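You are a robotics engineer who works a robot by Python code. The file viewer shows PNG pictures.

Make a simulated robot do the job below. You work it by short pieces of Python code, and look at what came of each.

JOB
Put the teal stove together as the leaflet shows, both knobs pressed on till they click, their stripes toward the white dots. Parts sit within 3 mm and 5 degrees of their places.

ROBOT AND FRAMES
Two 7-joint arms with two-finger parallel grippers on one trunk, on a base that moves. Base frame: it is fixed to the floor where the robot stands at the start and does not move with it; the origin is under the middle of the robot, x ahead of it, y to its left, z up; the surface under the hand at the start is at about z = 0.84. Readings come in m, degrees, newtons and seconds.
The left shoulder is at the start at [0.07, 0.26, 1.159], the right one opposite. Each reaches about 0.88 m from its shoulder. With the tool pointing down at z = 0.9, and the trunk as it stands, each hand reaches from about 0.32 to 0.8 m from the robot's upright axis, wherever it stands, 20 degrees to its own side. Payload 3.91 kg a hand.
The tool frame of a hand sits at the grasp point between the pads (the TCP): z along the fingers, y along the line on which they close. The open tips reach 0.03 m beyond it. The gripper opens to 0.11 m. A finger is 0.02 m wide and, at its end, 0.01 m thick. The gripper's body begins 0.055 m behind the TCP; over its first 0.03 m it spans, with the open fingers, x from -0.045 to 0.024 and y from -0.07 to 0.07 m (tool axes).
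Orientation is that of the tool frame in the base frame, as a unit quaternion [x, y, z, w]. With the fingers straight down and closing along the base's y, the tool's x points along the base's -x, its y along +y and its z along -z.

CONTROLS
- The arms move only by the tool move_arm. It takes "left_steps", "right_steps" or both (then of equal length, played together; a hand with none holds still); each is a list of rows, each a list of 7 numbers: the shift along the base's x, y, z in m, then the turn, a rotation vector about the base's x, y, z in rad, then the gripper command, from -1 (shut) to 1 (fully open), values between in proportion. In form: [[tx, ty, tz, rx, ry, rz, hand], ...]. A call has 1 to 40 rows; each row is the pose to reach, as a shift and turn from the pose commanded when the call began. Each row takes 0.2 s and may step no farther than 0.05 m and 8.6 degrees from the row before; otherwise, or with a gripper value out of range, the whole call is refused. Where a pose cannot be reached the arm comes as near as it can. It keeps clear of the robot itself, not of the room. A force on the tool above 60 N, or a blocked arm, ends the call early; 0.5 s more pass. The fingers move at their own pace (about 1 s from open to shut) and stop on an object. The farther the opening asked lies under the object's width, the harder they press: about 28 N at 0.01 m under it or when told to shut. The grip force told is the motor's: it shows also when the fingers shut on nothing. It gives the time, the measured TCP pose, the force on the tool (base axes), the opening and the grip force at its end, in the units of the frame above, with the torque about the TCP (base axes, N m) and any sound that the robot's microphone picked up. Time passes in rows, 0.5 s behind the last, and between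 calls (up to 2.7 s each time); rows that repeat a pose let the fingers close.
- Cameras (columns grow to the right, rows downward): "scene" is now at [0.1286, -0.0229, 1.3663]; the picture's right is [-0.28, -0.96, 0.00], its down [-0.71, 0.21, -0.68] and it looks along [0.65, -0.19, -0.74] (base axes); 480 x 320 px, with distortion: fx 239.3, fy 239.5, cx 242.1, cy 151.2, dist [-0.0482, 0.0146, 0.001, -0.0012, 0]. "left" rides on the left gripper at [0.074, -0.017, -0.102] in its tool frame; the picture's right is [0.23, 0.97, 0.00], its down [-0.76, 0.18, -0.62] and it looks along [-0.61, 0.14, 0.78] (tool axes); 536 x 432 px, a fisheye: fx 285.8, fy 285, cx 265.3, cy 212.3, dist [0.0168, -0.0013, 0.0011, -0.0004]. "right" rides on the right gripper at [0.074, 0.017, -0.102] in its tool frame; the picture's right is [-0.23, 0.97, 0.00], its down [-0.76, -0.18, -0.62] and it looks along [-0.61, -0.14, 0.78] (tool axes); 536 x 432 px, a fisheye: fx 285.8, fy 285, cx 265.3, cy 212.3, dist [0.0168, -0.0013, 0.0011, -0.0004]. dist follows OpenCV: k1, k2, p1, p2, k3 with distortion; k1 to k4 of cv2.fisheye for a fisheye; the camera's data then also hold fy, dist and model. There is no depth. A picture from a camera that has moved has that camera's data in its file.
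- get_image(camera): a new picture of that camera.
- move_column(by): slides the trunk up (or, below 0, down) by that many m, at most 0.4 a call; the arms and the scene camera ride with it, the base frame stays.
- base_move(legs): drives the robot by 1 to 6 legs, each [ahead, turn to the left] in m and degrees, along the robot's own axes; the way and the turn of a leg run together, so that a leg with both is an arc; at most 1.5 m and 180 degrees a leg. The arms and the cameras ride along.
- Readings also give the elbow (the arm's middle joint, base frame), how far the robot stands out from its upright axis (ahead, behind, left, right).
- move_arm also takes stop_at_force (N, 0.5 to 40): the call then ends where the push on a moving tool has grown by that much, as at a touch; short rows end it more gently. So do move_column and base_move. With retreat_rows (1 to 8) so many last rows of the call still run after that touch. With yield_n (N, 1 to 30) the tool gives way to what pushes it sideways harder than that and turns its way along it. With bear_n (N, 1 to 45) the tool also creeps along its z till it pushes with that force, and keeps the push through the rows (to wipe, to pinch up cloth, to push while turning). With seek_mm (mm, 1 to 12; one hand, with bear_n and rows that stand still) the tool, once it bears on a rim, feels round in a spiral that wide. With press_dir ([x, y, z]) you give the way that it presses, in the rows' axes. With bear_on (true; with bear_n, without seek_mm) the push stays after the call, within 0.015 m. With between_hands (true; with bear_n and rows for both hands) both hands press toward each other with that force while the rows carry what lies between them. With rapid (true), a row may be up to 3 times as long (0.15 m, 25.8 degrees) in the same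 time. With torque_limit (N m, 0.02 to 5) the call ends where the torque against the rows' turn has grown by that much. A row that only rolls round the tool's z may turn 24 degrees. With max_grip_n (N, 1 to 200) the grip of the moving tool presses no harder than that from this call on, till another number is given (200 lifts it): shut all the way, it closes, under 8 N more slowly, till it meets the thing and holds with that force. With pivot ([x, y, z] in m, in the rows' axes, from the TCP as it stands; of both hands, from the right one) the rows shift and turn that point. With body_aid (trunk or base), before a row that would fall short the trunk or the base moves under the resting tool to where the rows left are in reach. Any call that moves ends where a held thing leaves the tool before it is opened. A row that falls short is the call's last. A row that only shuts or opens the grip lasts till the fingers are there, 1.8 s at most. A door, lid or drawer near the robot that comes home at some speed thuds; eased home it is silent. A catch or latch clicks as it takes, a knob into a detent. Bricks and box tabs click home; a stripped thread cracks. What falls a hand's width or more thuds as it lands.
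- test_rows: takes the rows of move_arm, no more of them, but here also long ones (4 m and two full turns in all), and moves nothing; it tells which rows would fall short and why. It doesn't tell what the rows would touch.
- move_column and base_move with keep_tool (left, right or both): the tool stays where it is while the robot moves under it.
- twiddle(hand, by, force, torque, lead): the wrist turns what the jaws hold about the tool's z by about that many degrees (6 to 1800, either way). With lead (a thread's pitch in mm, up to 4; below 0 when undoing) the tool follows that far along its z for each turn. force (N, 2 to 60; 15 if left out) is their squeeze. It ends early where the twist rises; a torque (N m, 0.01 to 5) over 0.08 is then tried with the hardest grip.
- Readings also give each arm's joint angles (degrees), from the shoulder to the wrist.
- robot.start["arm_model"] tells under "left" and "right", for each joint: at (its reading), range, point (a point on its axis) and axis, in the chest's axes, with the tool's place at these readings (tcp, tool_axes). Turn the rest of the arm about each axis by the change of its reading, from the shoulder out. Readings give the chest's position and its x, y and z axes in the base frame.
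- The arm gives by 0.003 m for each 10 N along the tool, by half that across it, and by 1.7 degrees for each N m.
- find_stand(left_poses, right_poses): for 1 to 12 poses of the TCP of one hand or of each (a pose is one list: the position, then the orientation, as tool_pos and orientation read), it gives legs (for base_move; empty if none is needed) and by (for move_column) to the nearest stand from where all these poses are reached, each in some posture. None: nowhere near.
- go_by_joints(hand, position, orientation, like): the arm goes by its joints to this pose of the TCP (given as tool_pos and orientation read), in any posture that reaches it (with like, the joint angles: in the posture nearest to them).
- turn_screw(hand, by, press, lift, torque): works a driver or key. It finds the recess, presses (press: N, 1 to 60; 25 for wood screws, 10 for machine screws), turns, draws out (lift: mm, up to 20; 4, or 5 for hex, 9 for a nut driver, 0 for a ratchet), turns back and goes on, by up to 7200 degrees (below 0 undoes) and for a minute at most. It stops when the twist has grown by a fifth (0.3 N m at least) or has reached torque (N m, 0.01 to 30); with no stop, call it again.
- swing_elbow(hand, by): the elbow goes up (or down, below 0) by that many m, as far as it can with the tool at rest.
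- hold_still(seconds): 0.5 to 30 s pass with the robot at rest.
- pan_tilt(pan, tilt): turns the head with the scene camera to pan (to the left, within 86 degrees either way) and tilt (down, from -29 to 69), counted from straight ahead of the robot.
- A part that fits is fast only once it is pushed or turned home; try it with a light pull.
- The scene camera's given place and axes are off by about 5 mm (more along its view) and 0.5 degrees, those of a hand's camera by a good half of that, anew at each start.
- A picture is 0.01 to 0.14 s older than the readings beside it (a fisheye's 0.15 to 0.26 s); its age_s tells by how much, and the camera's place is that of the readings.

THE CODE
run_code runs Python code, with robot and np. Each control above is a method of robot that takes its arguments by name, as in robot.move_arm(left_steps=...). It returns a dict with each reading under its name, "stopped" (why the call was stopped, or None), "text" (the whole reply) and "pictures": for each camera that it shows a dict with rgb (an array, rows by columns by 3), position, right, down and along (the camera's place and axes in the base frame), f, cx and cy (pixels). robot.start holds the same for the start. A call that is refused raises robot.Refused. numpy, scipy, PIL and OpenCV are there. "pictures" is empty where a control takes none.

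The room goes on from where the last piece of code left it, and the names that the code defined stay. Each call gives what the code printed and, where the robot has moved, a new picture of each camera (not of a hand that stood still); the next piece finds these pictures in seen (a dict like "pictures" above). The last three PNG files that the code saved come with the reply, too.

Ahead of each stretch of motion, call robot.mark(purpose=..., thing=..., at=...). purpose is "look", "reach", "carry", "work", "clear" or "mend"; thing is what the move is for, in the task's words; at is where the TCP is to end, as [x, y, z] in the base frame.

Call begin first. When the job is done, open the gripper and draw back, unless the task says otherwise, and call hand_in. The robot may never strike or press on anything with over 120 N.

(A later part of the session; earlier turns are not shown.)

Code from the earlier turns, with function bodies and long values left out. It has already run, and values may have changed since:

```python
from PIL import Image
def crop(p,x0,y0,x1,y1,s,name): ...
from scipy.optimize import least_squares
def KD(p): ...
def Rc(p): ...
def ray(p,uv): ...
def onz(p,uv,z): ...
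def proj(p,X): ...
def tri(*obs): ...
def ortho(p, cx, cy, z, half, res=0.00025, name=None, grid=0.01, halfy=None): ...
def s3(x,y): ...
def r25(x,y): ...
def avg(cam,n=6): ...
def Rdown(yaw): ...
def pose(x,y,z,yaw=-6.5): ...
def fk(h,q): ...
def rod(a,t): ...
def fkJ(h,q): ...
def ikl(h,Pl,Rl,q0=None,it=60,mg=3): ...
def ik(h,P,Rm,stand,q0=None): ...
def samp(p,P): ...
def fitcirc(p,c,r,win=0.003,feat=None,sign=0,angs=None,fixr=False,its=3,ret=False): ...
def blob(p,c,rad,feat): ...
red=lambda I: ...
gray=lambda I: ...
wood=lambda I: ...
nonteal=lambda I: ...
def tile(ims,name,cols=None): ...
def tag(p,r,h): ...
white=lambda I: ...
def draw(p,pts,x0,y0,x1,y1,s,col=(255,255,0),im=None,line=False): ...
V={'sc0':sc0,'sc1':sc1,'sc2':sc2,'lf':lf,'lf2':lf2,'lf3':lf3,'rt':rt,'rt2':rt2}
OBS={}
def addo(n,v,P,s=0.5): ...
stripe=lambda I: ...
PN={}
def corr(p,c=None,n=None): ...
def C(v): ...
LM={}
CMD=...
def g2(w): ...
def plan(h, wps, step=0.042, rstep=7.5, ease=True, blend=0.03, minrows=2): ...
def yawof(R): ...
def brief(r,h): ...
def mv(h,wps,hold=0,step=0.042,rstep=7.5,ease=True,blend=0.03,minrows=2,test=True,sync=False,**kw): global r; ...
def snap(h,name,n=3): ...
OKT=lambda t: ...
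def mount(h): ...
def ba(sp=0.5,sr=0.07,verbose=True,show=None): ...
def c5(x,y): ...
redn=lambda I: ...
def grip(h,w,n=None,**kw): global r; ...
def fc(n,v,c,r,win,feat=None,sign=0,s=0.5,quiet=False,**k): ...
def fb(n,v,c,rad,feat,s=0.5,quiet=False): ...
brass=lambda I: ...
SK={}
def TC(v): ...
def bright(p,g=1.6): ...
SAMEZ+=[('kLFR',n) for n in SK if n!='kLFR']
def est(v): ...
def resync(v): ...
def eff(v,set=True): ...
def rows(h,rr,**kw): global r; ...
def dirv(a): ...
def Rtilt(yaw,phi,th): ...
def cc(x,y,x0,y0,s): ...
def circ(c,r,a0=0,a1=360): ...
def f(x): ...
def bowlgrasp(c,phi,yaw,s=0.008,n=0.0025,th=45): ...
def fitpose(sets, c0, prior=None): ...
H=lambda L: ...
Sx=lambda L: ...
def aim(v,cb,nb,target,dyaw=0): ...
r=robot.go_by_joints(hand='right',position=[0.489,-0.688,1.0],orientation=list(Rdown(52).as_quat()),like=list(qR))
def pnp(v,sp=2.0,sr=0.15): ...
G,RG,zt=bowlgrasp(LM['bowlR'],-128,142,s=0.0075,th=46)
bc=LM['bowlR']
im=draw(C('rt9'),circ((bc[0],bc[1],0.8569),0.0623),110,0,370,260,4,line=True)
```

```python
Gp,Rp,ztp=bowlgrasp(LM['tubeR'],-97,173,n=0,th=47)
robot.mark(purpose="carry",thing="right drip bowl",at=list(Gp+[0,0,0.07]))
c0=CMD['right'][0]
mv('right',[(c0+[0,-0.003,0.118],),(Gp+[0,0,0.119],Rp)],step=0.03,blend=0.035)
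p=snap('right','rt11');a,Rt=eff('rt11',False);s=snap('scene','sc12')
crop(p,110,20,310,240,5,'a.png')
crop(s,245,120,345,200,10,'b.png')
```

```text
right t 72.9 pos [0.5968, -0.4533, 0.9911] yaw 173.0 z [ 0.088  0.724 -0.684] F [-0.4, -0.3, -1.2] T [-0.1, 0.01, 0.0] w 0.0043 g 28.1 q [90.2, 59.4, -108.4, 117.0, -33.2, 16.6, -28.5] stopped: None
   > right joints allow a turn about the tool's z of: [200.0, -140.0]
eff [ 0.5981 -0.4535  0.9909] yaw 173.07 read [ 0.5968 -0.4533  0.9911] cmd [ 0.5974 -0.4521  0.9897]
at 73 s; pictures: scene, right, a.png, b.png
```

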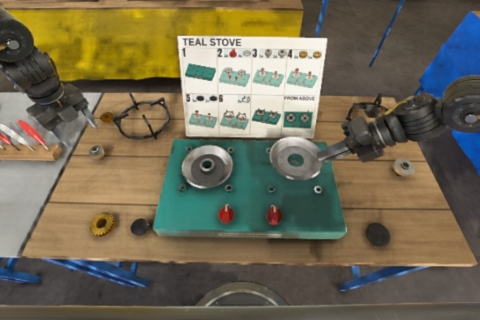

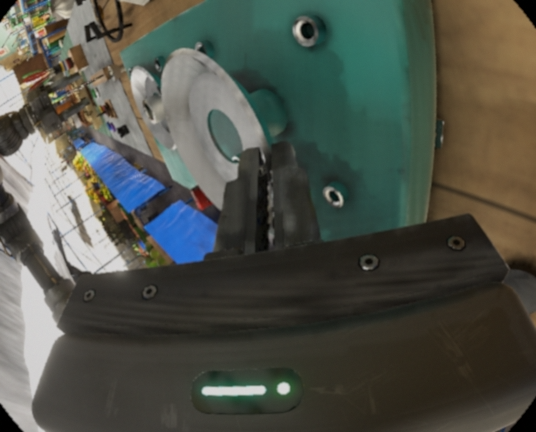

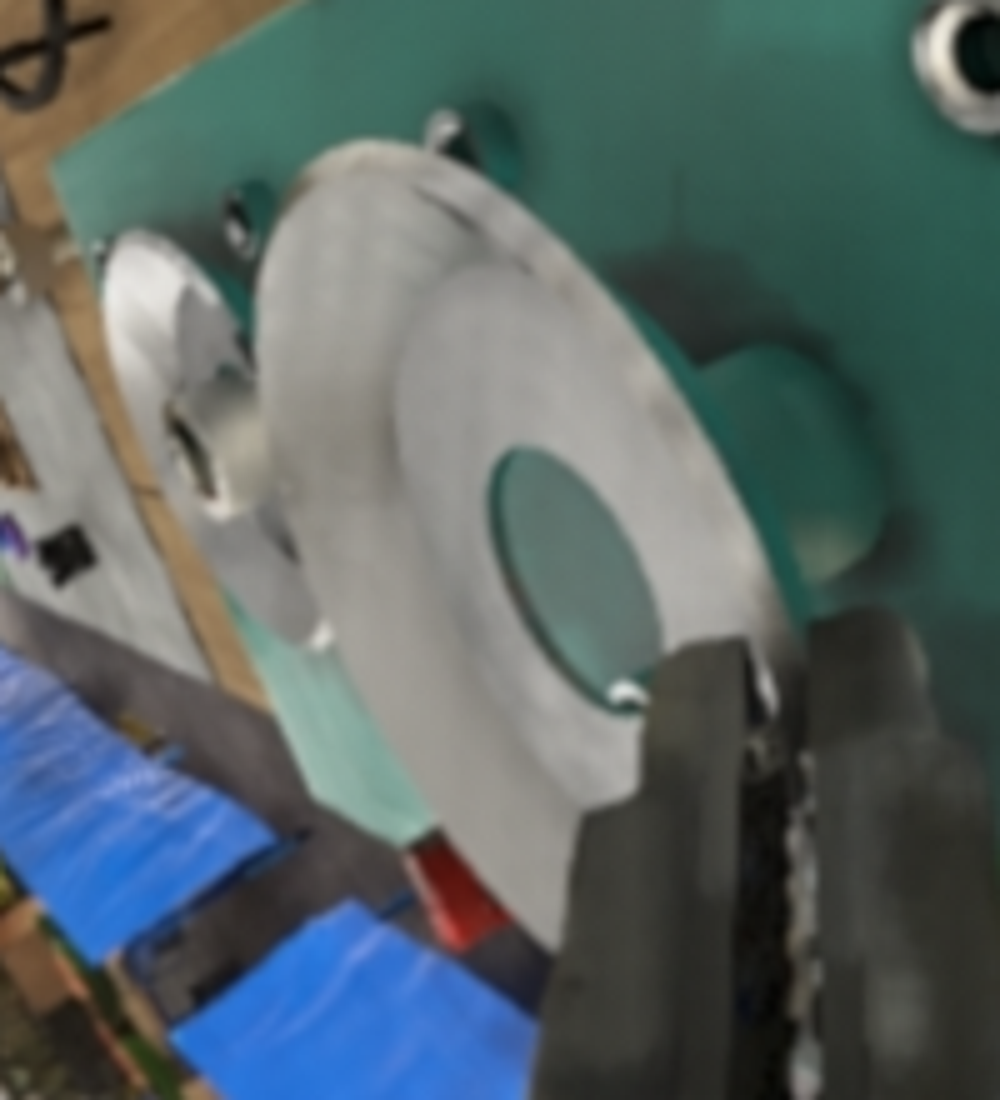

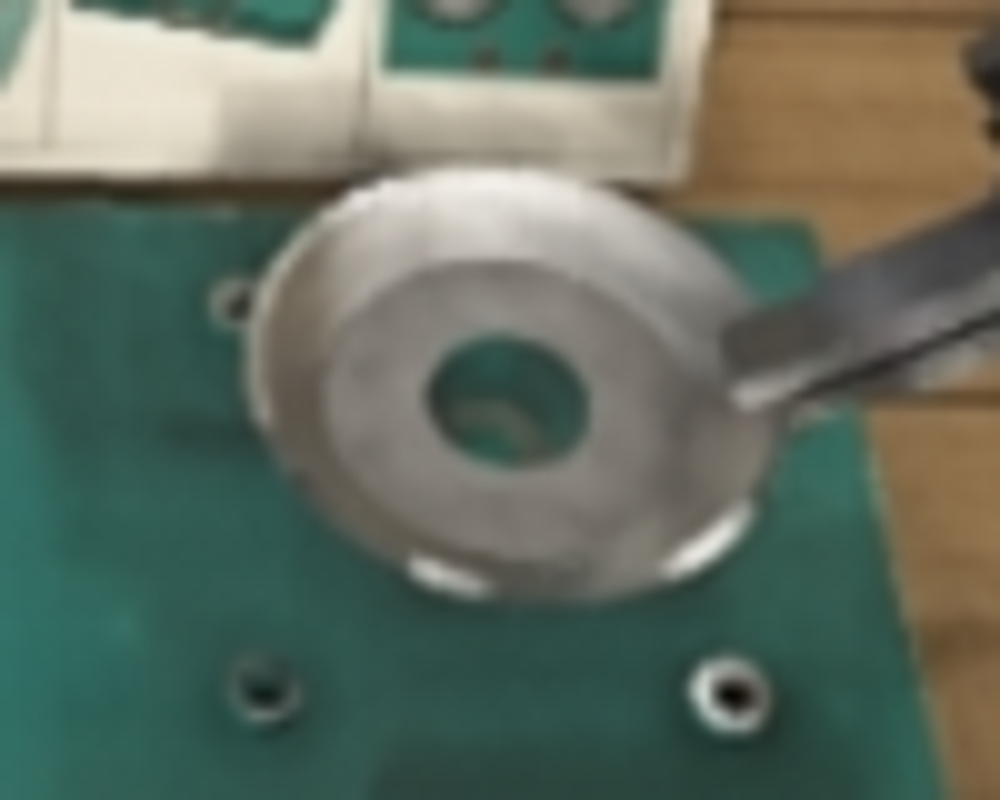

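```python
H=lambda L:[cc(*a,110,20,5) for a in L];Sx=lambda L:[cc(*a,245,120,10) for a in L]
p=C('rt11')
fc('kRBR','rt11',onz(p,(306,31),0.918),0.0095,0.003,nonteal,-1,s=0.4);fc('kRFR','rt11',onz(p,(333,197),0.918),0.0095,0.003,nonteal,-1,s=0.4)
OBS[('tubeL','rt11')]=(H([(192,455)])[0],0.7);OBS[('kLBR','rt11')]=(H([(237,218)])[0],0.7)
def scn(v,ns=('kLFL','kLFR','kRFL','kRFR')):
    for n in ns: fc(n,v,LM[n],0.0095,0.0035,nonteal,-1,s=0.5,quiet=True)
    for n in ('dotL','dotR'): fb(n,v,LM[n],0.008,lambda I:I[...,2]+I[...,1],0.4,quiet=True)
    pnp(v,1.0,0.1)
scn('sc12');pnp('rt11')
p=C('rt11');s=C('sc12')
hs=[(p,H([(525,446),(495,470),(488,515),(505,585),(550,665),(615,713),(662,630),(638,550),(585,480)]),0.0205,0,1),
(p,H([(375,139),(440,157),(520,202),(600,280),(680,390),(745,510),(785,600),(305,170)]),0.0666,0.0136,1),
(p,H([(255,310),(350,690),(395,765),(440,825),(510,910)]),0.0623,0.0154,1),
(p,H([(480,262),(420,300),(396,390),(412,500)]),0.0465,0,0.7)]
ss=[(s,Sx([(505,333),(565,355),(590,405),(568,452),(515,469),(455,450),(425,398),(448,350)]),0.0205,0,1.5),
(s,Sx([(495,258),(370,295),(324,385),(630,305)]),0.0465,0,1.5),
(s,Sx([(490,166),(320,215),(243,360),(310,505),(550,603),(720,555),(680,228)]),0.0666,0.0136,1)]
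fitpose(hs,[0.607,-0.372,0.955]);cb,nb=fitpose(hs+ss,[0.607,-0.372,0.955]);print(LM['tubeR'],np.mean([LM['kR'+k] for k in ('FL','FR','BL','BR')],0))
```

```text
kRBR rt11 [ 0.6592 -0.4337  0.918 ] 0.00954 0.1 72
kRFR rt11 [ 0.5421 -0.4216  0.918 ] 0.01004 0.22 72
pnp sc12 [ 0.51 -0.06  0.05 -0.01 -0.05  0.01] {'kLFL': 0.3, 'kLFR': 0.5, 'kRFL': 0.1, 'kRFR': 0.3, 'dotL': 0.7, 'dotR': 1.2}
pnp rt11 [-1.38 -1.83 -2.    0.03  0.08 -0.29] {'kRBR': 0.5, 'kRFR': 0.4, 'tubeL': 0.3, 'kLBR': 1.0}
centre [ 0.6068 -0.375   0.9562] axis [0.0463 0.0146 0.9988] lean 2.8 res 0.28
centre [ 0.6072 -0.3751  0.9564] axis [0.0446 0.0146 0.9989] lean 2.7 res 0.65
[ 0.6072 -0.3724  0.9313] [ 0.607  -0.3721  0.9179]
at 73 s; pictures: none, as the robot has not moved
```

```python
T,RT=aim('rt11',cb,nb,[0.6071,-0.3723,0.937])
mv('right',[(T,RT)],step=0.012)
p=snap('right','rt12');PN['rt12']=PN['rt11'].copy();s=snap('scene','sc13');PN['sc13']=PN['sc12'].copy()
fc('kRBR','rt12',LM['kRBR'],0.0095,0.004,nonteal,-1,s=0.4);print(LM['kRBR'])
fc('tubeR','rt12',LM['tubeR'],0.0098,0.003,red,1,s=0.4)
pnp('rt12');eff('rt12',False);print(T)
im=draw(C('rt12'),circ(LM['tubeR'],0.019),110,20,310,240,5,line=True);Image.fromarray(im).save('a.png')
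crop(s,245,120,345,200,8,'b.png')
```

```text
eff [ 0.5971 -0.455   0.989 ] yaw 172.69 read [ 0.5968 -0.4533  0.9911] cmd [ 0.5974 -0.4521  0.9897]
right t 73.9 pos [0.594, -0.4506, 0.969] yaw 175.6 z [ 0.121  0.737 -0.665] F [0.4, 0.1, -0.4] T [-0.06, 0.05, 0.03] w 0.0043 g 27.5 q [86.2, 59.8, -108.9, 116.7, -29.4, 14.1, -33.0] stopped: None
   > right joints allow a turn about the tool's z of: [200.0, -140.0]
kRBR rt12 [ 0.6586 -0.4395  0.9179] 0.00499 0.62 59
[ 0.6581 -0.4374  0.9179]
tubeR rt12 [ 0.6069 -0.3728  0.9313] 0.0105 0.7 51
pnp rt12 [-1.37  1.51 -3.18 -0.03  0.01 -0.05] {'kRBR': 0.2, 'tubeR': 0.3}
eff [ 0.5945 -0.45    0.9661] yaw 175.52 read [ 0.594  -0.4506  0.969 ] cmd [ 0.5956 -0.4527  0.968 ]
[ 0.5956 -0.4527  0.968 ]
at 74 s; pictures: scene, right, a.png, b.png
```

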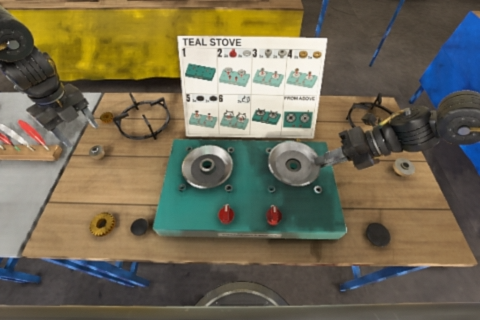

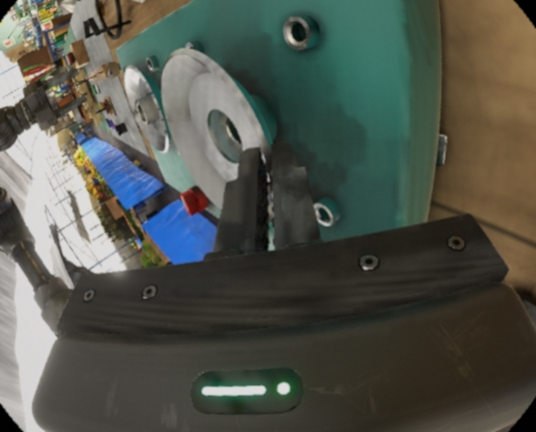

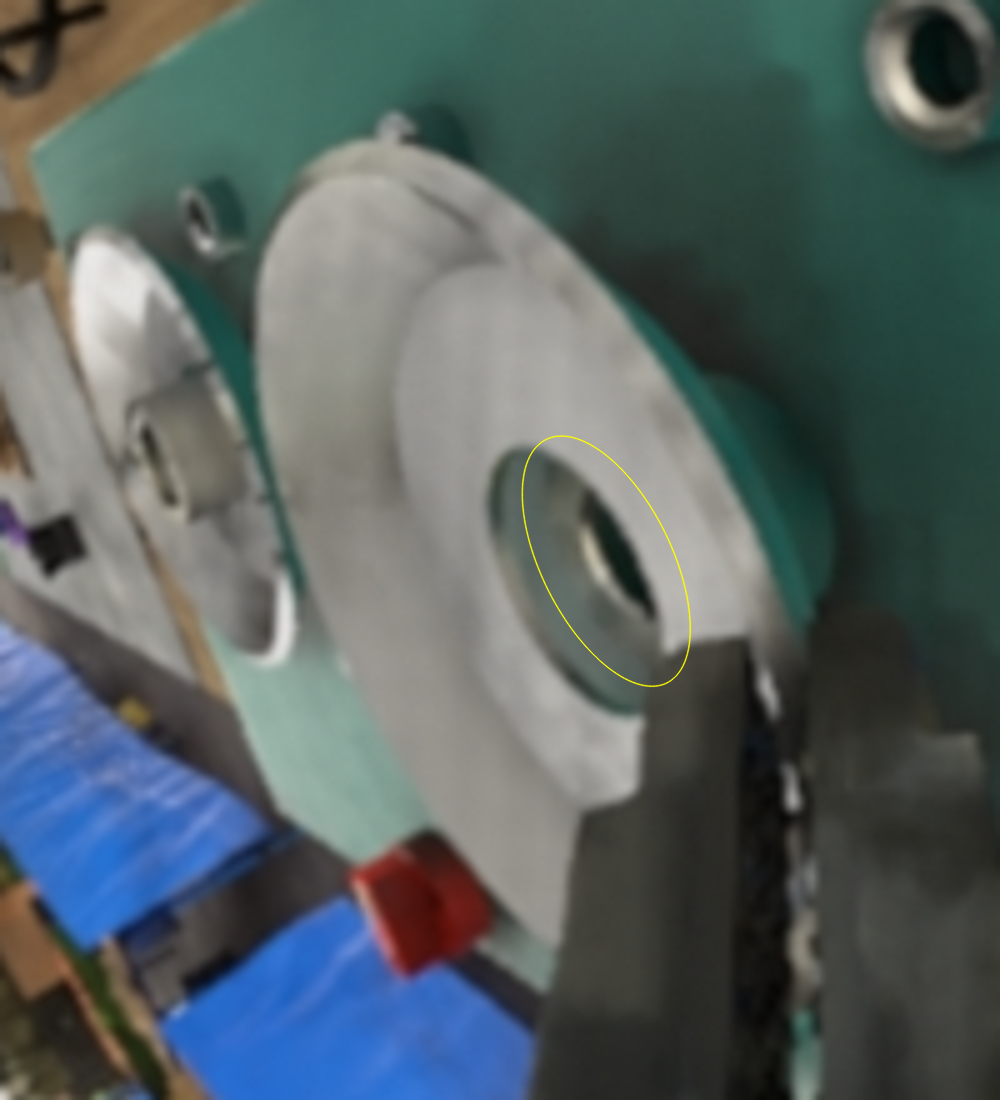

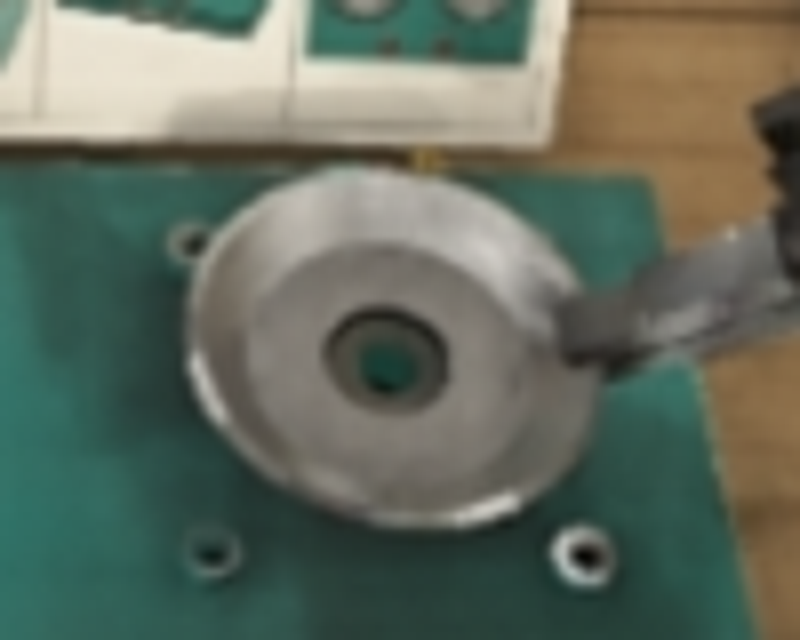

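```python
del OBS[('tubeR','rt12')];PN['rt12']=PN['rt11'].copy();p=C('rt12')
fc('kRBR','rt12',onz(p,(296.5,33.5),0.918),0.0095,0.002,nonteal,-1,s=0.4)
fc('kRFR','rt12',onz(p,(322.5,214),0.918),0.0095,0.002,nonteal,-1,s=0.7,angs=range(-200,20,4))
OBS[('tubeL','rt12')]=(H([(160,463)])[0],0.7);OBS[('kLBR','rt12')]=(H([(198,220)])[0],0.7)
pnp('rt12');eff('rt12',False)
cb2,nb2=fitpose([(C('rt12'),)+h[1:] for h in hs],[0.607,-0.372,0.937])
s=C('sc13');print(fitcirc(s,cb2,0.0205,0.004,gray,1),fitcirc(s,LM['tubeR'],0.0098,0.004,nonteal,1))
```

```text
kRBR rt12 [ 0.6586 -0.4444  0.918 ] 0.00911 0.21 72
kRFR rt12 [ 0.5458 -0.4304  0.918 ] 0.01001 0.31 55
pnp rt12 [-1.47  2.59  0.63  0.01  0.02  0.1 ] {'kRBR': 0.1, 'kRFR': 0.1, 'tubeL': 0.1, 'kLBR': 0.5}
eff [ 0.5942 -0.449   0.97  ] yaw 175.66 read [ 0.594  -0.4506  0.969 ] cmd [ 0.5956 -0.4527  0.968 ]
centre [ 0.6051 -0.3684  0.9392] axis [ 0.0011 -0.0043  1.    ] lean 0.3 res 0.28
(array([ 0.6071, -0.3704,  0.9392]), np.float64(0.02031), np.float64(0.33), 72) (array([ 0.6087, -0.3725,  0.9313]), np.float64(0.00809), np.float64(0.33), 72)
at 74 s; pictures: none, as the robot has not moved
```

```python
rows('right',[[0.0012,-0.0018,-0.002],[0.0018,-0.0027,-0.004]])
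p=snap('right','rt13');PN['rt13']=PN['rt12'].copy();s=snap('scene','sc14');PN['sc14']=PN['sc12'].copy()
s=C('sc14');print(fitcirc(s,[0.607,-0.372,0.935],0.0205,0.004,gray,1),fitcirc(s,LM['tubeR'],0.0088,0.004,nonteal,1))
def sock(n,v,**k):
    c=blob(C(v),LM[n],0.017,nonteal);return fc(n,v,c,0.0095,0.0025,nonteal,-1,s=0.4,**k)
sock('kRBR','rt13');print(LM['kRBR'])
crop(p,110,20,310,240,4,'a.png')
crop(s,270,145,320,185,14,'b.png')
```

```text
right t 74.8 pos [0.5962, -0.4515, 0.9649] yaw 175.7 z [ 0.118  0.738 -0.665] F [-0.1, -0.3, -0.2] T [-0.03, 0.03, 0.0] w 0.0043 g 27.9 q [85.7, 59.6, -109.0, 115.8, -29.2, 14.5, -33.6] stopped: None
   > right joints allow a turn about the tool's z of: [210.0, -140.0]
(array([ 0.6094, -0.3726,  0.935 ]), np.float64(0.02062), np.float64(0.3), 66) (array([ 0.6086, -0.3724,  0.9313]), np.float64(0.0077), np.float64(0.28), 72)
kRBR rt13 [ 0.6573 -0.4366  0.9179] 0.00924 0.21 72
[ 0.6581 -0.4374  0.9179]
at 75 s; pictures: scene, right, a.png, b.png
```

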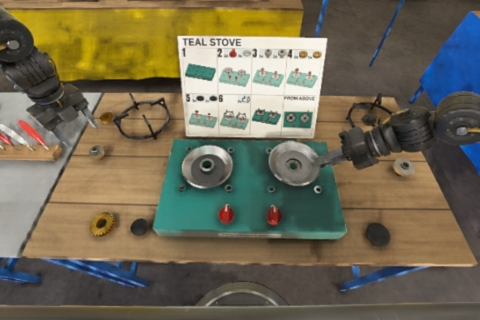

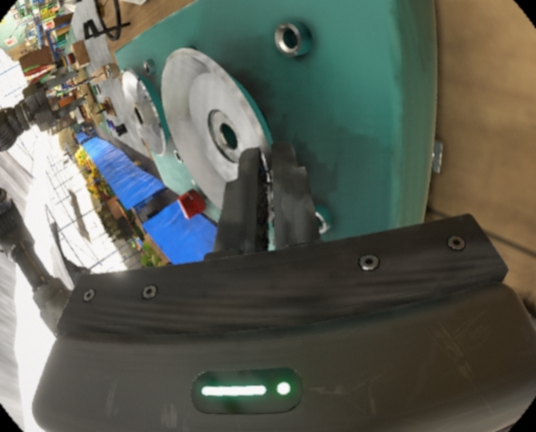

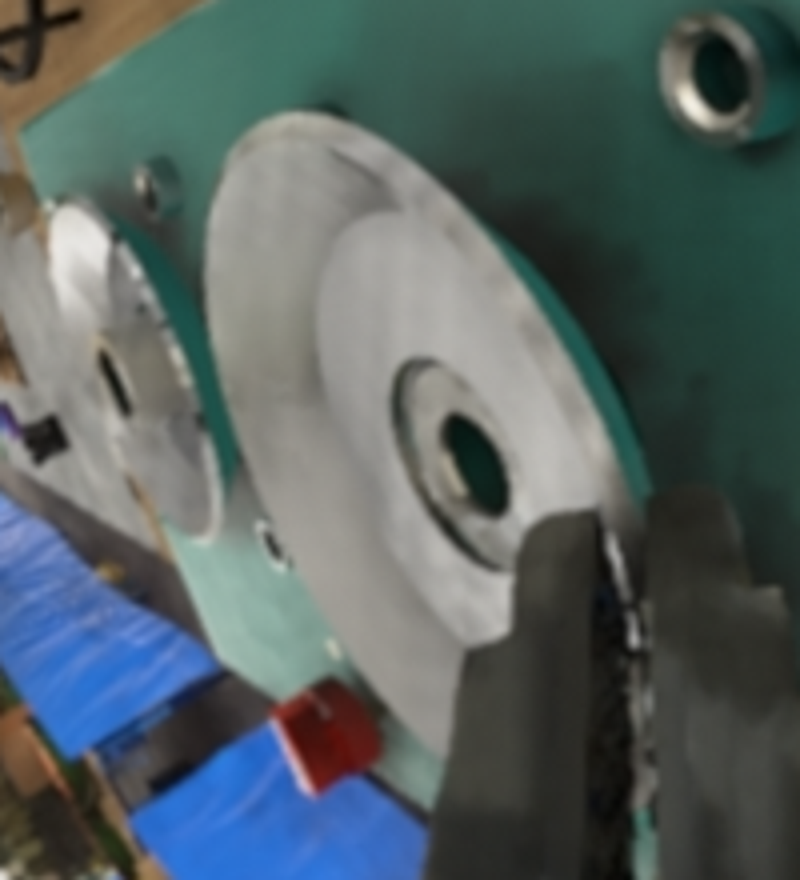

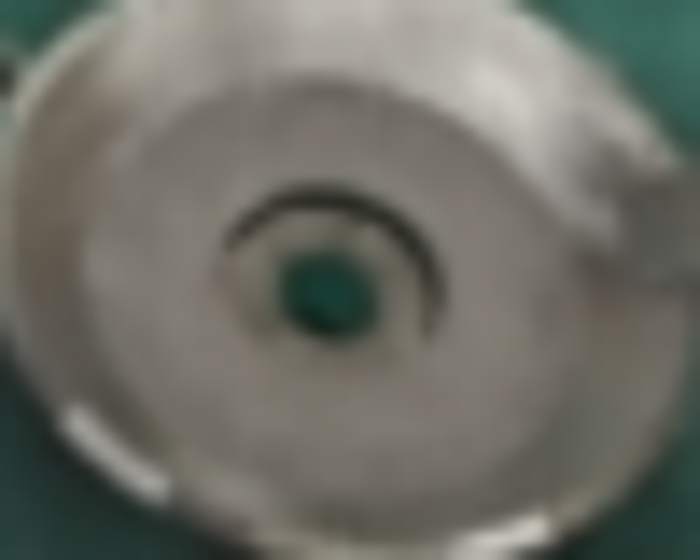

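```python
c0=CMD['right'][0]
mv('right',[(c0-[0.0003,0,0.0235],)],step=0.005,ease=False,stop_at_force=3)
p=snap('right','rt14');s=snap('scene','sc15')
crop(p,110,20,310,240,4,'a.png')
```

```text
right t 76.8 pos [0.595, -0.4531, 0.9423] yaw 175.6 z [ 0.117  0.739 -0.664] F [-0.3, 0.2, 1.8] T [0.04, 0.04, -0.05] w 0.0043 g 27.6 q [82.6, 58.8, -109.4, 113.8, -27.4, 14.0, -36.1] stopped: stopped in row 5 (right hand): the force on the tool changed by as much as was asked; the commanded pose now lies on the row's line, as far along as the tool got
   > right joints allow a turn about the tool's z of: [210.0, -140.0]
   > stopped in row 5 (right hand): the force on the tool changed by as much as was asked; the commanded pose now lies on the row's line, as far along as the tool got
at 77 s; pictures: scene, right, a.png
```

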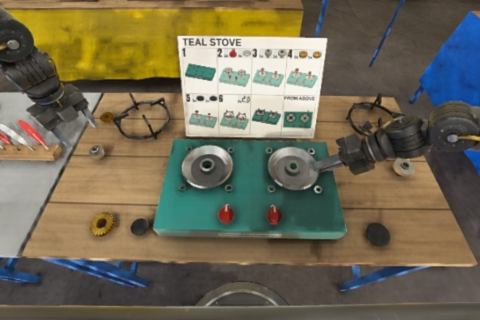

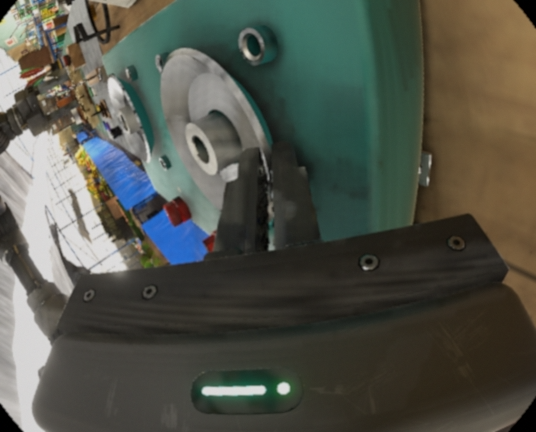

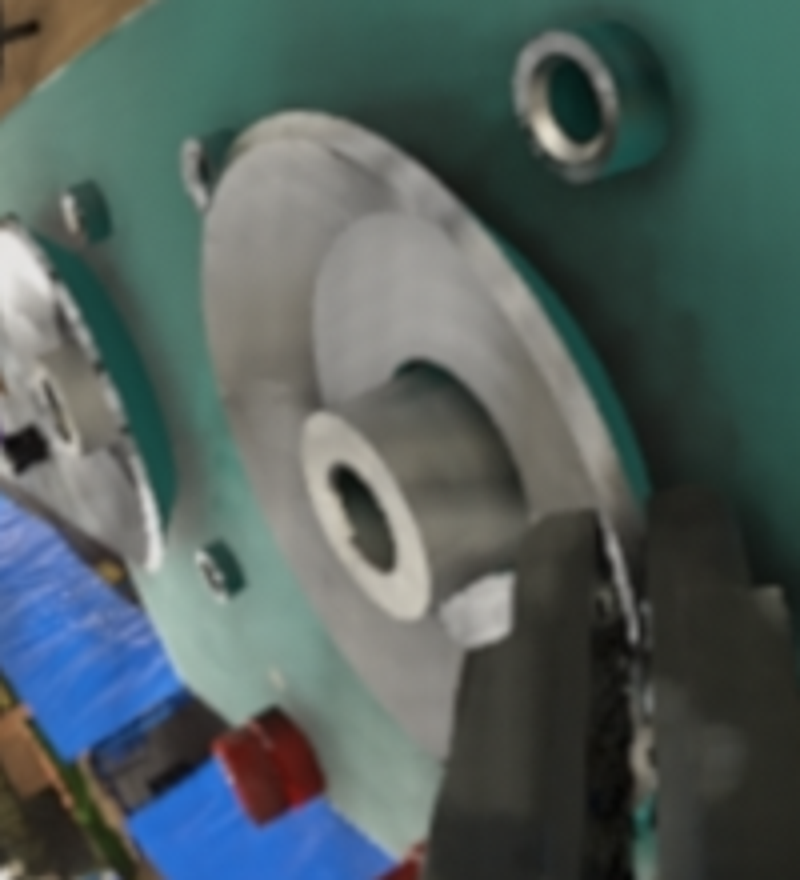

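```python
c0=CMD['right'][0];zt=CMD['right'][1].as_matrix()[:,2]
robot.mark(purpose="clear",thing="right drip bowl",at=list(c0-zt*0.05))
grip('right',0.012)
robot.mark(purpose="reach",thing="big burner body",at=[0.604,-0.709,0.895])
mv('right',[(c0-zt*0.012+[0,0,0.001],None,0.012),(c0-zt*0.05+[0,0,0.003],None,0.012),([0.595,-0.62,1.01],Rtilt(145,-97,18),0.05),([0.604,-0.709,0.975],Rdown(120),0.082),([0.604,-0.709,0.94],Rdown(120),0.082)],step=0.035,blend=0.02)
p=snap('right','rt15');a,Rt=eff('rt15',False);s=snap('scene','sc16')
def cr(p,x0,y0,x1,y1,s): return np.array(Image.fromarray(p['rgb']).crop((x0,y0,x1,y1)).resize((int((x1-x0)*s),int((y1-y0)*s)),Image.BICUBIC))
tile([cr(p,210,70,330,190,5),cr(V['rt4'],95,185,195,285,6),cr(V['rt5'],80,200,180,300,6),cr(bright(V['lf4'],1.4),461,160,536,235,8)],'a.png',2)
```

```text
right t 77.9 pos [0.5952, -0.4517, 0.9426] yaw 175.8 z [ 0.116  0.739 -0.663] F [-0.2, -0.5, 3.0] T [0.02, 0.06, 0.0] w 0.012 g 0.0 q [82.7, 58.8, -109.4, 113.8, -27.6, 14.0, -36.1] stopped: None
   > left_mean force: [0.06, 0.05, -0.12]
   > right_mean force: [-0.39, 1.27, 3.61]
   > right joints allow a turn about the tool's z of: [210.0, -140.0]
right t 81.1 pos [0.606, -0.7083, 0.9388] yaw 120.1 z [ 0.004  0.002 -1.   ] F [-0.2, 0.4, 0.3] T [0.03, -0.01, 0.0] w 0.0823 g 0.1 q [99.6, 59.0, -116.5, 97.2, -71.1, 2.7, 2.3] stopped: None
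   > right joints allow a turn about the tool's z of: [170.0, -180.0]
eff [ 0.6076 -0.7072  0.9392] yaw 120.09 read [ 0.606  -0.7083  0.9388] cmd [ 0.604 -0.709  0.94 ]
at 81 s; pictures: scene, right, a.png
```

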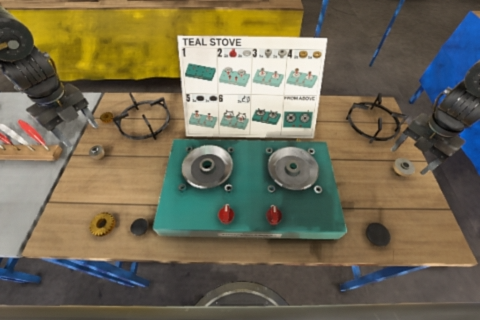

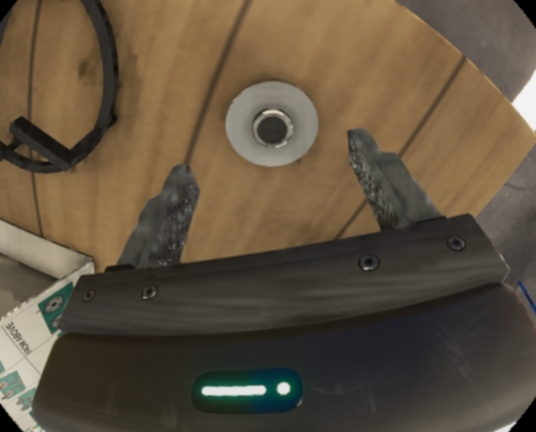

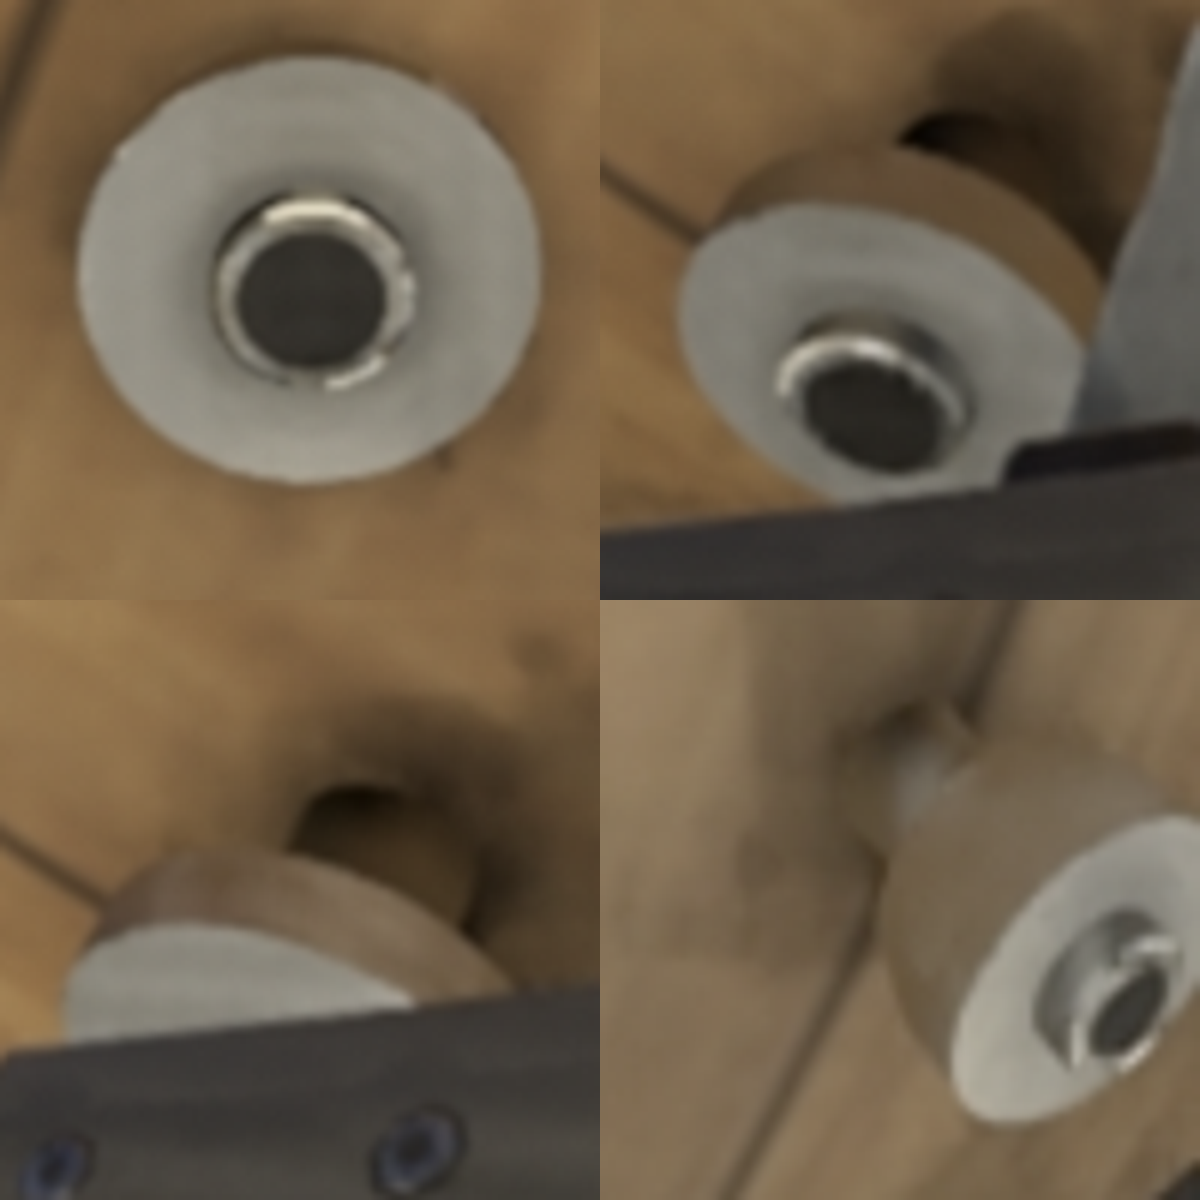

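```python
def top(n,v,c,r,**k):
    g=lambda I:-wood(I)
    return fc(n,v,c,r,0.005,wood,1,its=4,**k)
top('bodyB','rt15',onz(C('rt15'),(271.5,123.5),0.8795),0.029)
def ptsfit(v,pts,z,r=None):
    P=onz(C(v),pts,z);s=least_squares(lambda x:np.hypot(P[:,0]-x[0],P[:,1]-x[1])-(r or x[2]),[*P.mean(0)[:2],0.02]);return np.r_[s.x[:2],z],r or s.x[2]
A4=lambda L:[cc(a[0]-600,a[1],95,185,6) for a in L];A5=lambda L:[cc(a[0],a[1]-600,80,200,6) for a in L];AL=lambda L:[cc(a[0]-600,a[1]-600,461,160,8) for a in L]
c4,r4=ptsfit('rt4',A4([(820,203),(720,228),(678,310),(710,405),(800,490),(930,222),(1030,285),(1082,350)]),0.8795);print(c4,r4)
OBS[('bodyB','rt4')]=(proj(C('rt4'),c4),0.5)
c3,r3=ptsfit('rt3',[cc(*a,100,90,4) for a in [(250,283),(180,310),(158,360),(330,302),(378,360),(380,410),(355,455),(310,474)]],0.8795);print(c3,r3);OBS[('bodyB','rt3')]=(proj(C('rt3'),c3),0.5)
top('bodyB','rt2',onz(C('rt2'),(266,90),0.8795),0.029)
SAMEZ+=[('bodyB','bodyS')]
for k in [('kRBR','rt13')]: del OBS[k]
ba(sp=1.2,sr=0.15,show=['bodyB','bodyS','tubeL','tubeR','capB','ringB','dotL'])
def ringfit(v,pts,c,z0):
    s=least_squares(lambda x:np.linalg.norm(onz(C(v),pts,x[1])[:,:2]-c[:2],axis=1)-x[0],[0.02,z0]);return s.x
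print('head bottom B',ringfit('rt4',A4([(725,205),(770,160),(850,142),(940,158),(1030,205),(1095,275)]),LM['bodyB'],0.86))
print('stem B',np.linalg.norm(onz(C('rt5'),A5([(300,830),(330,790),(380,783),(440,805),(478,860)]),0.84)[:,:2]-LM['bodyB'][:2],axis=1))
print('head bottom S',ringfit('lf4',AL([(900,1010),(880,920),(900,830),(960,765),(1040,735),(1120,755)]),LM['bodyS'],0.86))
print('stem S',np.linalg.norm(onz(C('lf4'),AL([(848,820),(835,770),(870,720),(935,700)]),0.84)[:,:2]-LM['bodyS'][:2],axis=1))
print('boss',fitcirc(C('rt15'),LM['bodyB']+[0,0,0.007],0.0092,0.003,gray,1),fitcirc(C('rt15'),LM['bodyB'],0.0285,0.003,wood,1),fitcirc(C('lf16'),LM['bodyS']+[0,0,0.007],0.007,0.002,gray,1),fitcirc(C('lf16'),LM['bodyS'],0.0205,0.003,wood,1))
```

```text
bodyB rt15 [ 0.6082 -0.7162  0.8795] 0.02812 0.06 72
[ 0.6051 -0.7151  0.8795] 0.02830767826764744
[ 0.6075 -0.7152  0.8795] 0.028500777635122924
bodyB rt2 [ 0.6066 -0.7156  0.8795] 0.02917 0.44 72
scene [-1.67 -5.23  1.62  0.38  0.1  -0.05 -0.  ] +- [1.74 2.4  1.88 0.22 0.15 0.11 0.19]
left [ 2.26  0.75  0.77 -0.37  0.05 -0.17  0.02] +- [0.41 0.6  0.94 0.13 0.1  0.09 0.17]
right [-1.9   3.97  2.52 -0.26  0.11 -0.05  0.02] +- [0.4  0.6  0.9  0.14 0.11 0.09 0.17]
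bodyB [ 0.6079 -0.7149  0.879 ] [0.9 0.8 1.2]
bodyS [0.7451 0.189  0.879 ] [0.9 0.9 1.2]
capB [ 0.4357 -0.5703  0.8492] [0.8 0.9 1.3]
dotL [ 0.5234 -0.1947  0.91  ] [0.5 0.5 0.7]
ringB [0.5266 0.1335 0.8539] [0.9 2.4 3.3]
tubeL [ 0.6319 -0.1501  0.9314] [0.6 0.7 0.7]
tubeR [ 0.607  -0.3724  0.9313] [0.6 0.6 0.7]
chi2 127.70526020213123 dof 271
fingers left [[0.1, 0.6], [0.5, -0.3], [0.4, -0.2], [0.0, 0.4], [-0.5, -0.3], [1.0, -0.8]] [-0.0007  0.0011  0.0002]
fingers right [[0.8, 0.1], [0.1, 0.3], [-0.7, -0.7], [-1.1, 0.5], [-0.5, 0.4], [-0.6, 1.8], [0.0, -0.2]] [-0.0007  0.0011  0.0002]
rt12 [-0.28  2.13  0.82 -0.01 -0.01  0.14] {'kLBR': (1.0, 0.4)}
sc12 [ 0.33 -0.09  0.02 -0.02 -0.05  0.01] {'dotR': (-1.2, -0.5)}
head bottom B [0.0281 0.8674]
stem B [0.0122 0.0104 0.0105 0.0115 0.0123]
head bottom S [0.0195 0.8616]
stem S [0.0082 0.0093 0.0093 0.0098]
boss (array([ 0.6079, -0.7152,  0.886 ]), np.float64(0.00873), np.float64(0.06), 67) (array([ 0.6079, -0.7149,  0.879 ]), np.float64(0.02832), np.float64(0.07), 72) (array([0.7452, 0.1904, 0.886 ]), np.float64(0.00686), np.float64(0.23), 69) (array([0.7451, 0.189 , 0.879 ]), np.float64(0.02063), np.float64(0.12), 72)
at 81 s; pictures: none, as the robot has not moved
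```

```python
eff('rt15');b=LM['bodyB']
robot.mark(purpose="reach",thing="big burner body",at=[b[0],b[1],0.894])
mv('right',[([b[0],b[1],0.92],None,0.078),([b[0],b[1],0.894],None,0.072)],step=0.02,blend=0.01)
grip('right',0.0)
p=snap('right','rt16');a,Rt=eff('rt16')
print(fitcirc(TC('rt16'),(0,0,0.886-a[2]),0.0087,0.004,gray,1))
crop(p,170,80,370,260,4,'a.png')
```

```text
eff [ 0.6075 -0.7071  0.9392] yaw 120.09 read [ 0.606  -0.7083  0.9388] cmd [ 0.604 -0.709  0.94 ]
right t 82.3 pos [0.6052, -0.7161, 0.8931] yaw 120.1 z [ 0.002  0.003 -1.   ] F [-0.1, 0.7, 0.1] T [0.04, 0.03, -0.03] w 0.0734 g 0.0 q [93.5, 58.2, -117.1, 92.8, -65.7, 0.8, -1.0] stopped: None
   > right joints allow a turn about the tool's z of: [180.0, -180.0]
right t 83.6 pos [0.607, -0.7166, 0.894] yaw 120.1 z [ 0.002  0.003 -1.   ] F [0.7, 0.1, 0.4] T [0.01, 0.01, 0.02] w 0.0548 g 28.3 q [93.5, 58.1, -117.1, 92.7, -65.7, 0.8, -1.0] stopped: None
   > left_mean force: [0.05, 0.17, -0.06]
   > right_mean force: [-0.14, -0.17, 0.18]
   > right joints allow a turn about the tool's z of: [180.0, -180.0]
eff [ 0.6077 -0.7158  0.8937] yaw 120.07 read [ 0.607  -0.7166  0.894 ] cmd [ 0.6079 -0.7149  0.894 ]
(array([-0.0009, -0.0012, -0.0077]), np.float64(0.00984), np.float64(0.27), 72)
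at 84 s; pictures: scene, right, a.png
```

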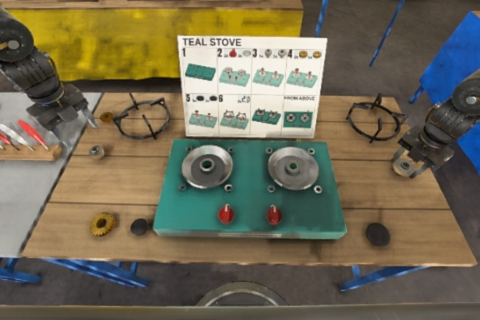

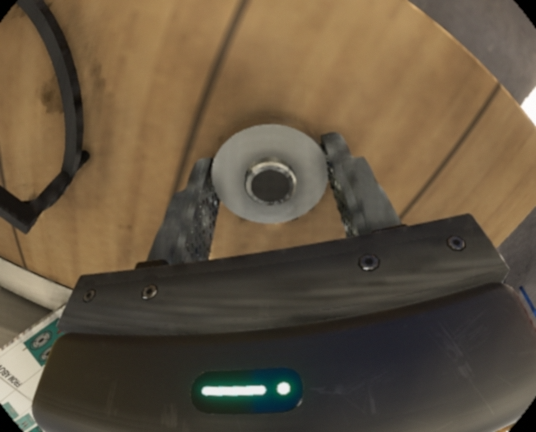

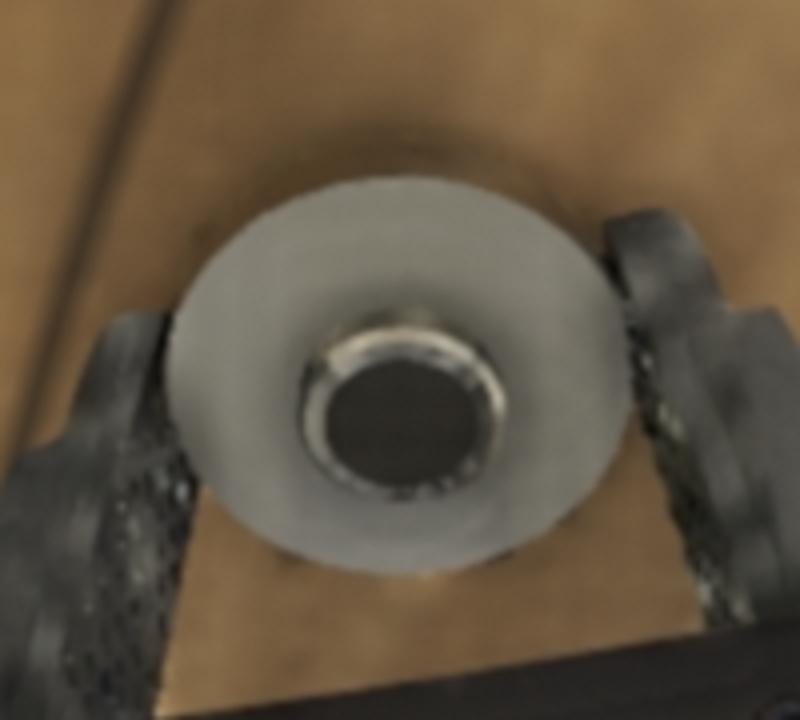

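```python
tl=LM['tubeL'];c0=CMD['right'][0]
robot.mark(purpose="carry",thing="big burner body",at=[tl[0],tl[1],0.966])
mv('right',[(c0+[0,0.015,0.09],),([0.605,-0.56,1.03],),([0.625,-0.2,1.025],Rdown(125)),([tl[0],tl[1],1.012],),([tl[0],tl[1],0.997],)],blend=0.025)
p=snap('right','rt17');a,Rt=eff('rt17',False);s=snap('scene','sc17')
im=draw(C('rt17'),[LM[k] for k in SK]+[LM['dotL'],LM['dotR'],tl],60,0,480,280,3);Image.fromarray(im).save('a.png')
crop(s,160,110,260,200,8,'b.png')
```

```text
right t 87.7 pos [0.6307, -0.1518, 0.9991] yaw 125.0 z [-0.001  0.003 -1.   ] F [-0.1, 0.0, -0.3] T [0.0, 0.01, 0.04] w 0.0548 g 28.2 q [103.8, -14.7, -108.5, 83.5, -69.4, 15.7, 58.7] stopped: None
   > right joints allow a turn about the tool's z of: [120.0, -140.0]
eff [ 0.6295 -0.1498  0.9993] yaw 124.91 read [ 0.6307 -0.1518  0.9991] cmd [ 0.6319 -0.1501  0.997 ]
at 88 s; pictures: scene, right, a.png, b.png
```

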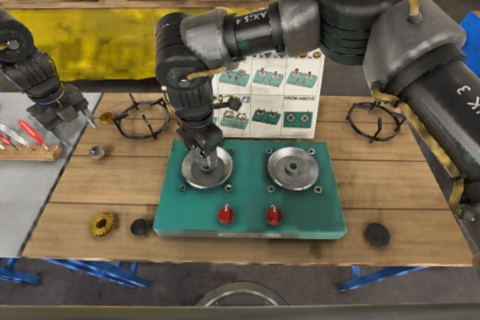

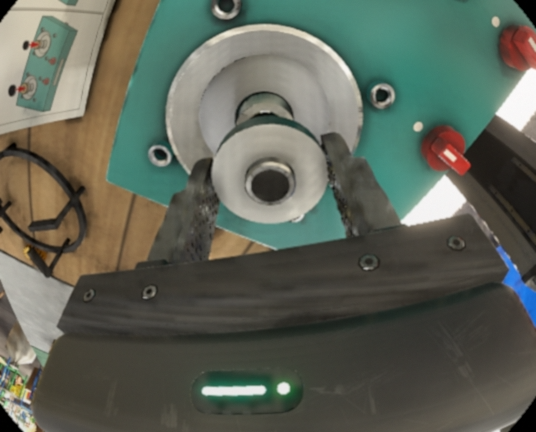

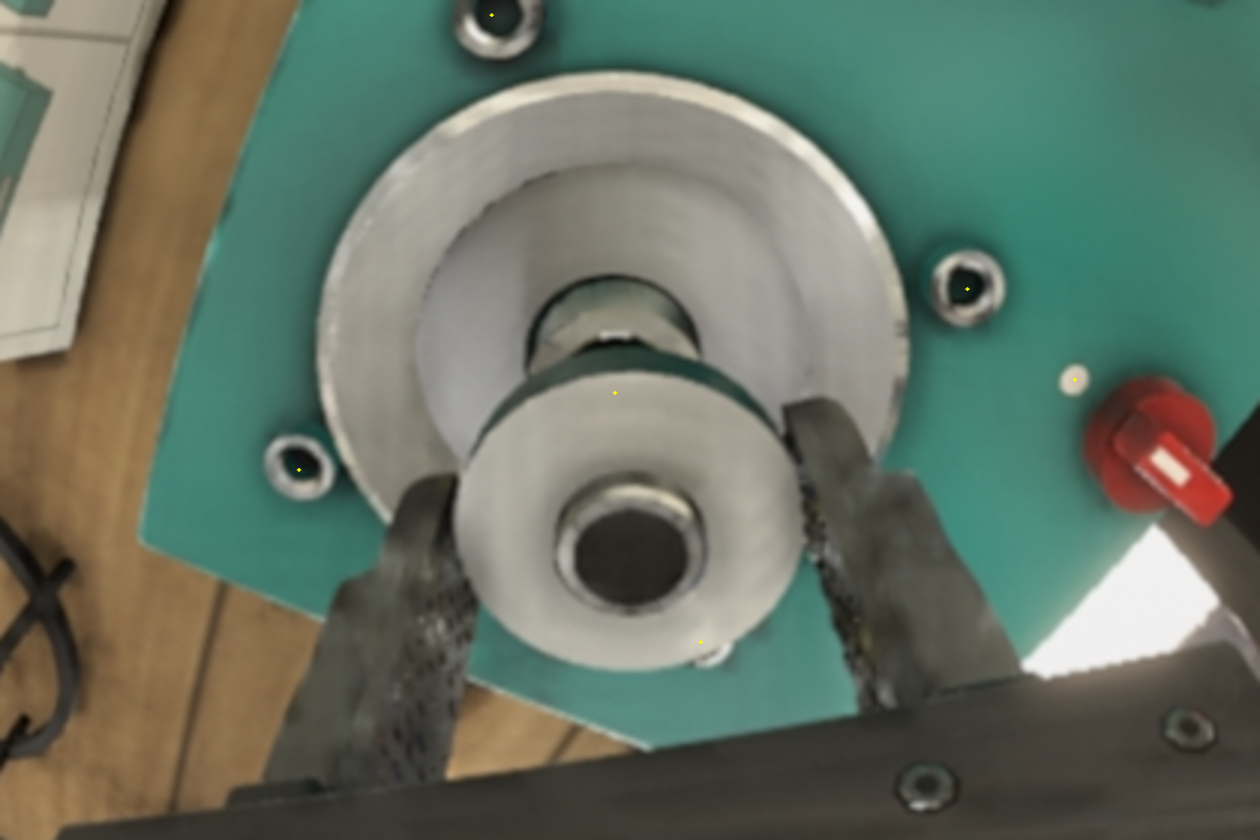

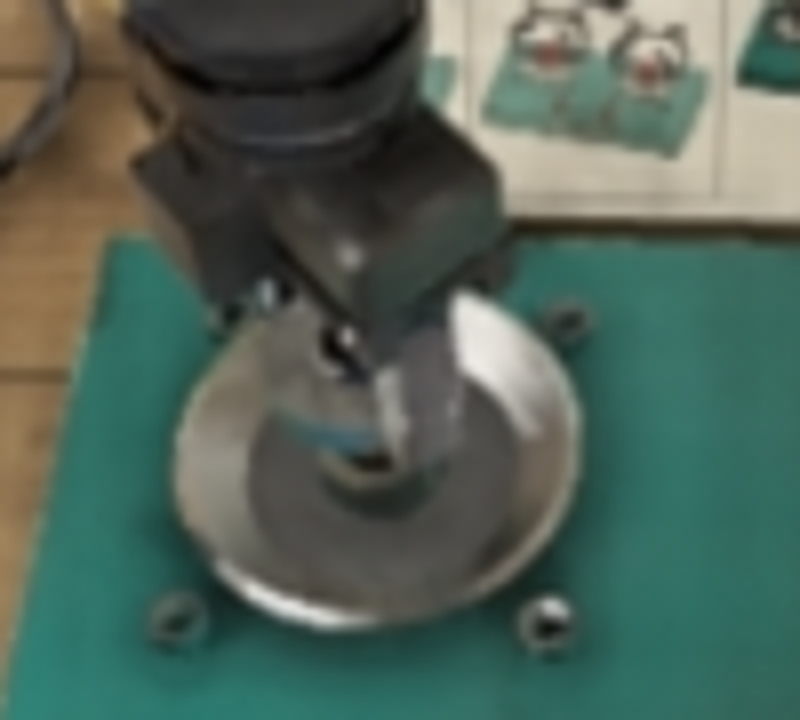

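```python
def inimg(p,c,r):
    a=np.arange(0,360,5);uv=proj(p,np.array(c)+r*np.c_[np.cos(np.radians(a)),np.sin(np.radians(a)),0*a]);return a[(uv[:,0]>2)&(uv[:,1]>2)&(uv[:,0]<533)]
def marks(v,socks,dots=()):
    for n in socks: fc(n,v,LM[n],0.0095,0.0035,nonteal,-1,s=0.4,angs=inimg(C(v),LM[n],0.012),its=4)
    for n in dots: fb(n,v,LM[n],0.008,lambda I:I[...,2]+I[...,1]*0.5+I[...,0]*0.5,0.35)
    pnp(v,2.0,0.25)
marks('rt17',['kLBL','kLFR','kLBR'],['dotL','dotR'])
a,Rt=eff('rt17',False)
f=fitcirc(C('rt17'),a-[0,0,0.0147],0.0283,0.003,nonteal,-1,angs=list(range(-110,0,4))+list(range(80,135,4)));print(f,f[0]-a)
f=fitcirc(C('rt17'),a-[0,0,0.0077],0.0087,0.002,gray,1);print(f,f[0]-a)
print(fitcirc(TC('rt16'),(0,0,-0.0147),0.0283,0.003,wood,1,angs=list(range(-60,60,4))+list(range(130,230,4))),LM['tubeL'],np.mean([LM['kL'+k] for k in ('FL','FR','BL','BR')],0))
```

```text
kLBL rt17 [ 0.6963 -0.0992  0.9178] 0.00986 0.13 72
kLFR rt17 [ 0.567  -0.2016  0.9178] 0.00964 0.13 72
kLBR rt17 [ 0.6823 -0.2141  0.9178] 0.00899 0.07 40
dotL rt17 [ 0.5235 -0.1945  0.91  ]
dotR rt17 [ 0.5108 -0.3031  0.9099]
pnp rt17 [ 0.98  0.1   1.1  -0.04  0.04  0.18] {'kLBL': 0.9, 'kLFR': 0.6, 'kLBR': 0.9, 'dotL': 0.1, 'dotR': 0.1}
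eff [ 0.6302 -0.1498  1.0003] yaw 125.09 read [ 0.6307 -0.1518  0.9991] cmd [ 0.6319 -0.1501  0.997 ]
(array([ 0.629 , -0.1483,  0.9856]), np.float64(0.02883), np.float64(0.07), 37) [-0.0011  0.0015 -0.0147]
(array([ 0.6293, -0.1487,  0.9926]), np.float64(0.00886), np.float64(0.05), 72) [-0.0009  0.0011 -0.0077]
(array([-0.0019,  0.0001, -0.0147]), np.float64(0.02859), np.float64(0.06), 55) [ 0.6319 -0.1501  0.9314] [ 0.6319 -0.1499  0.9178]
at 88 s; pictures: none, as the robot has not moved
```

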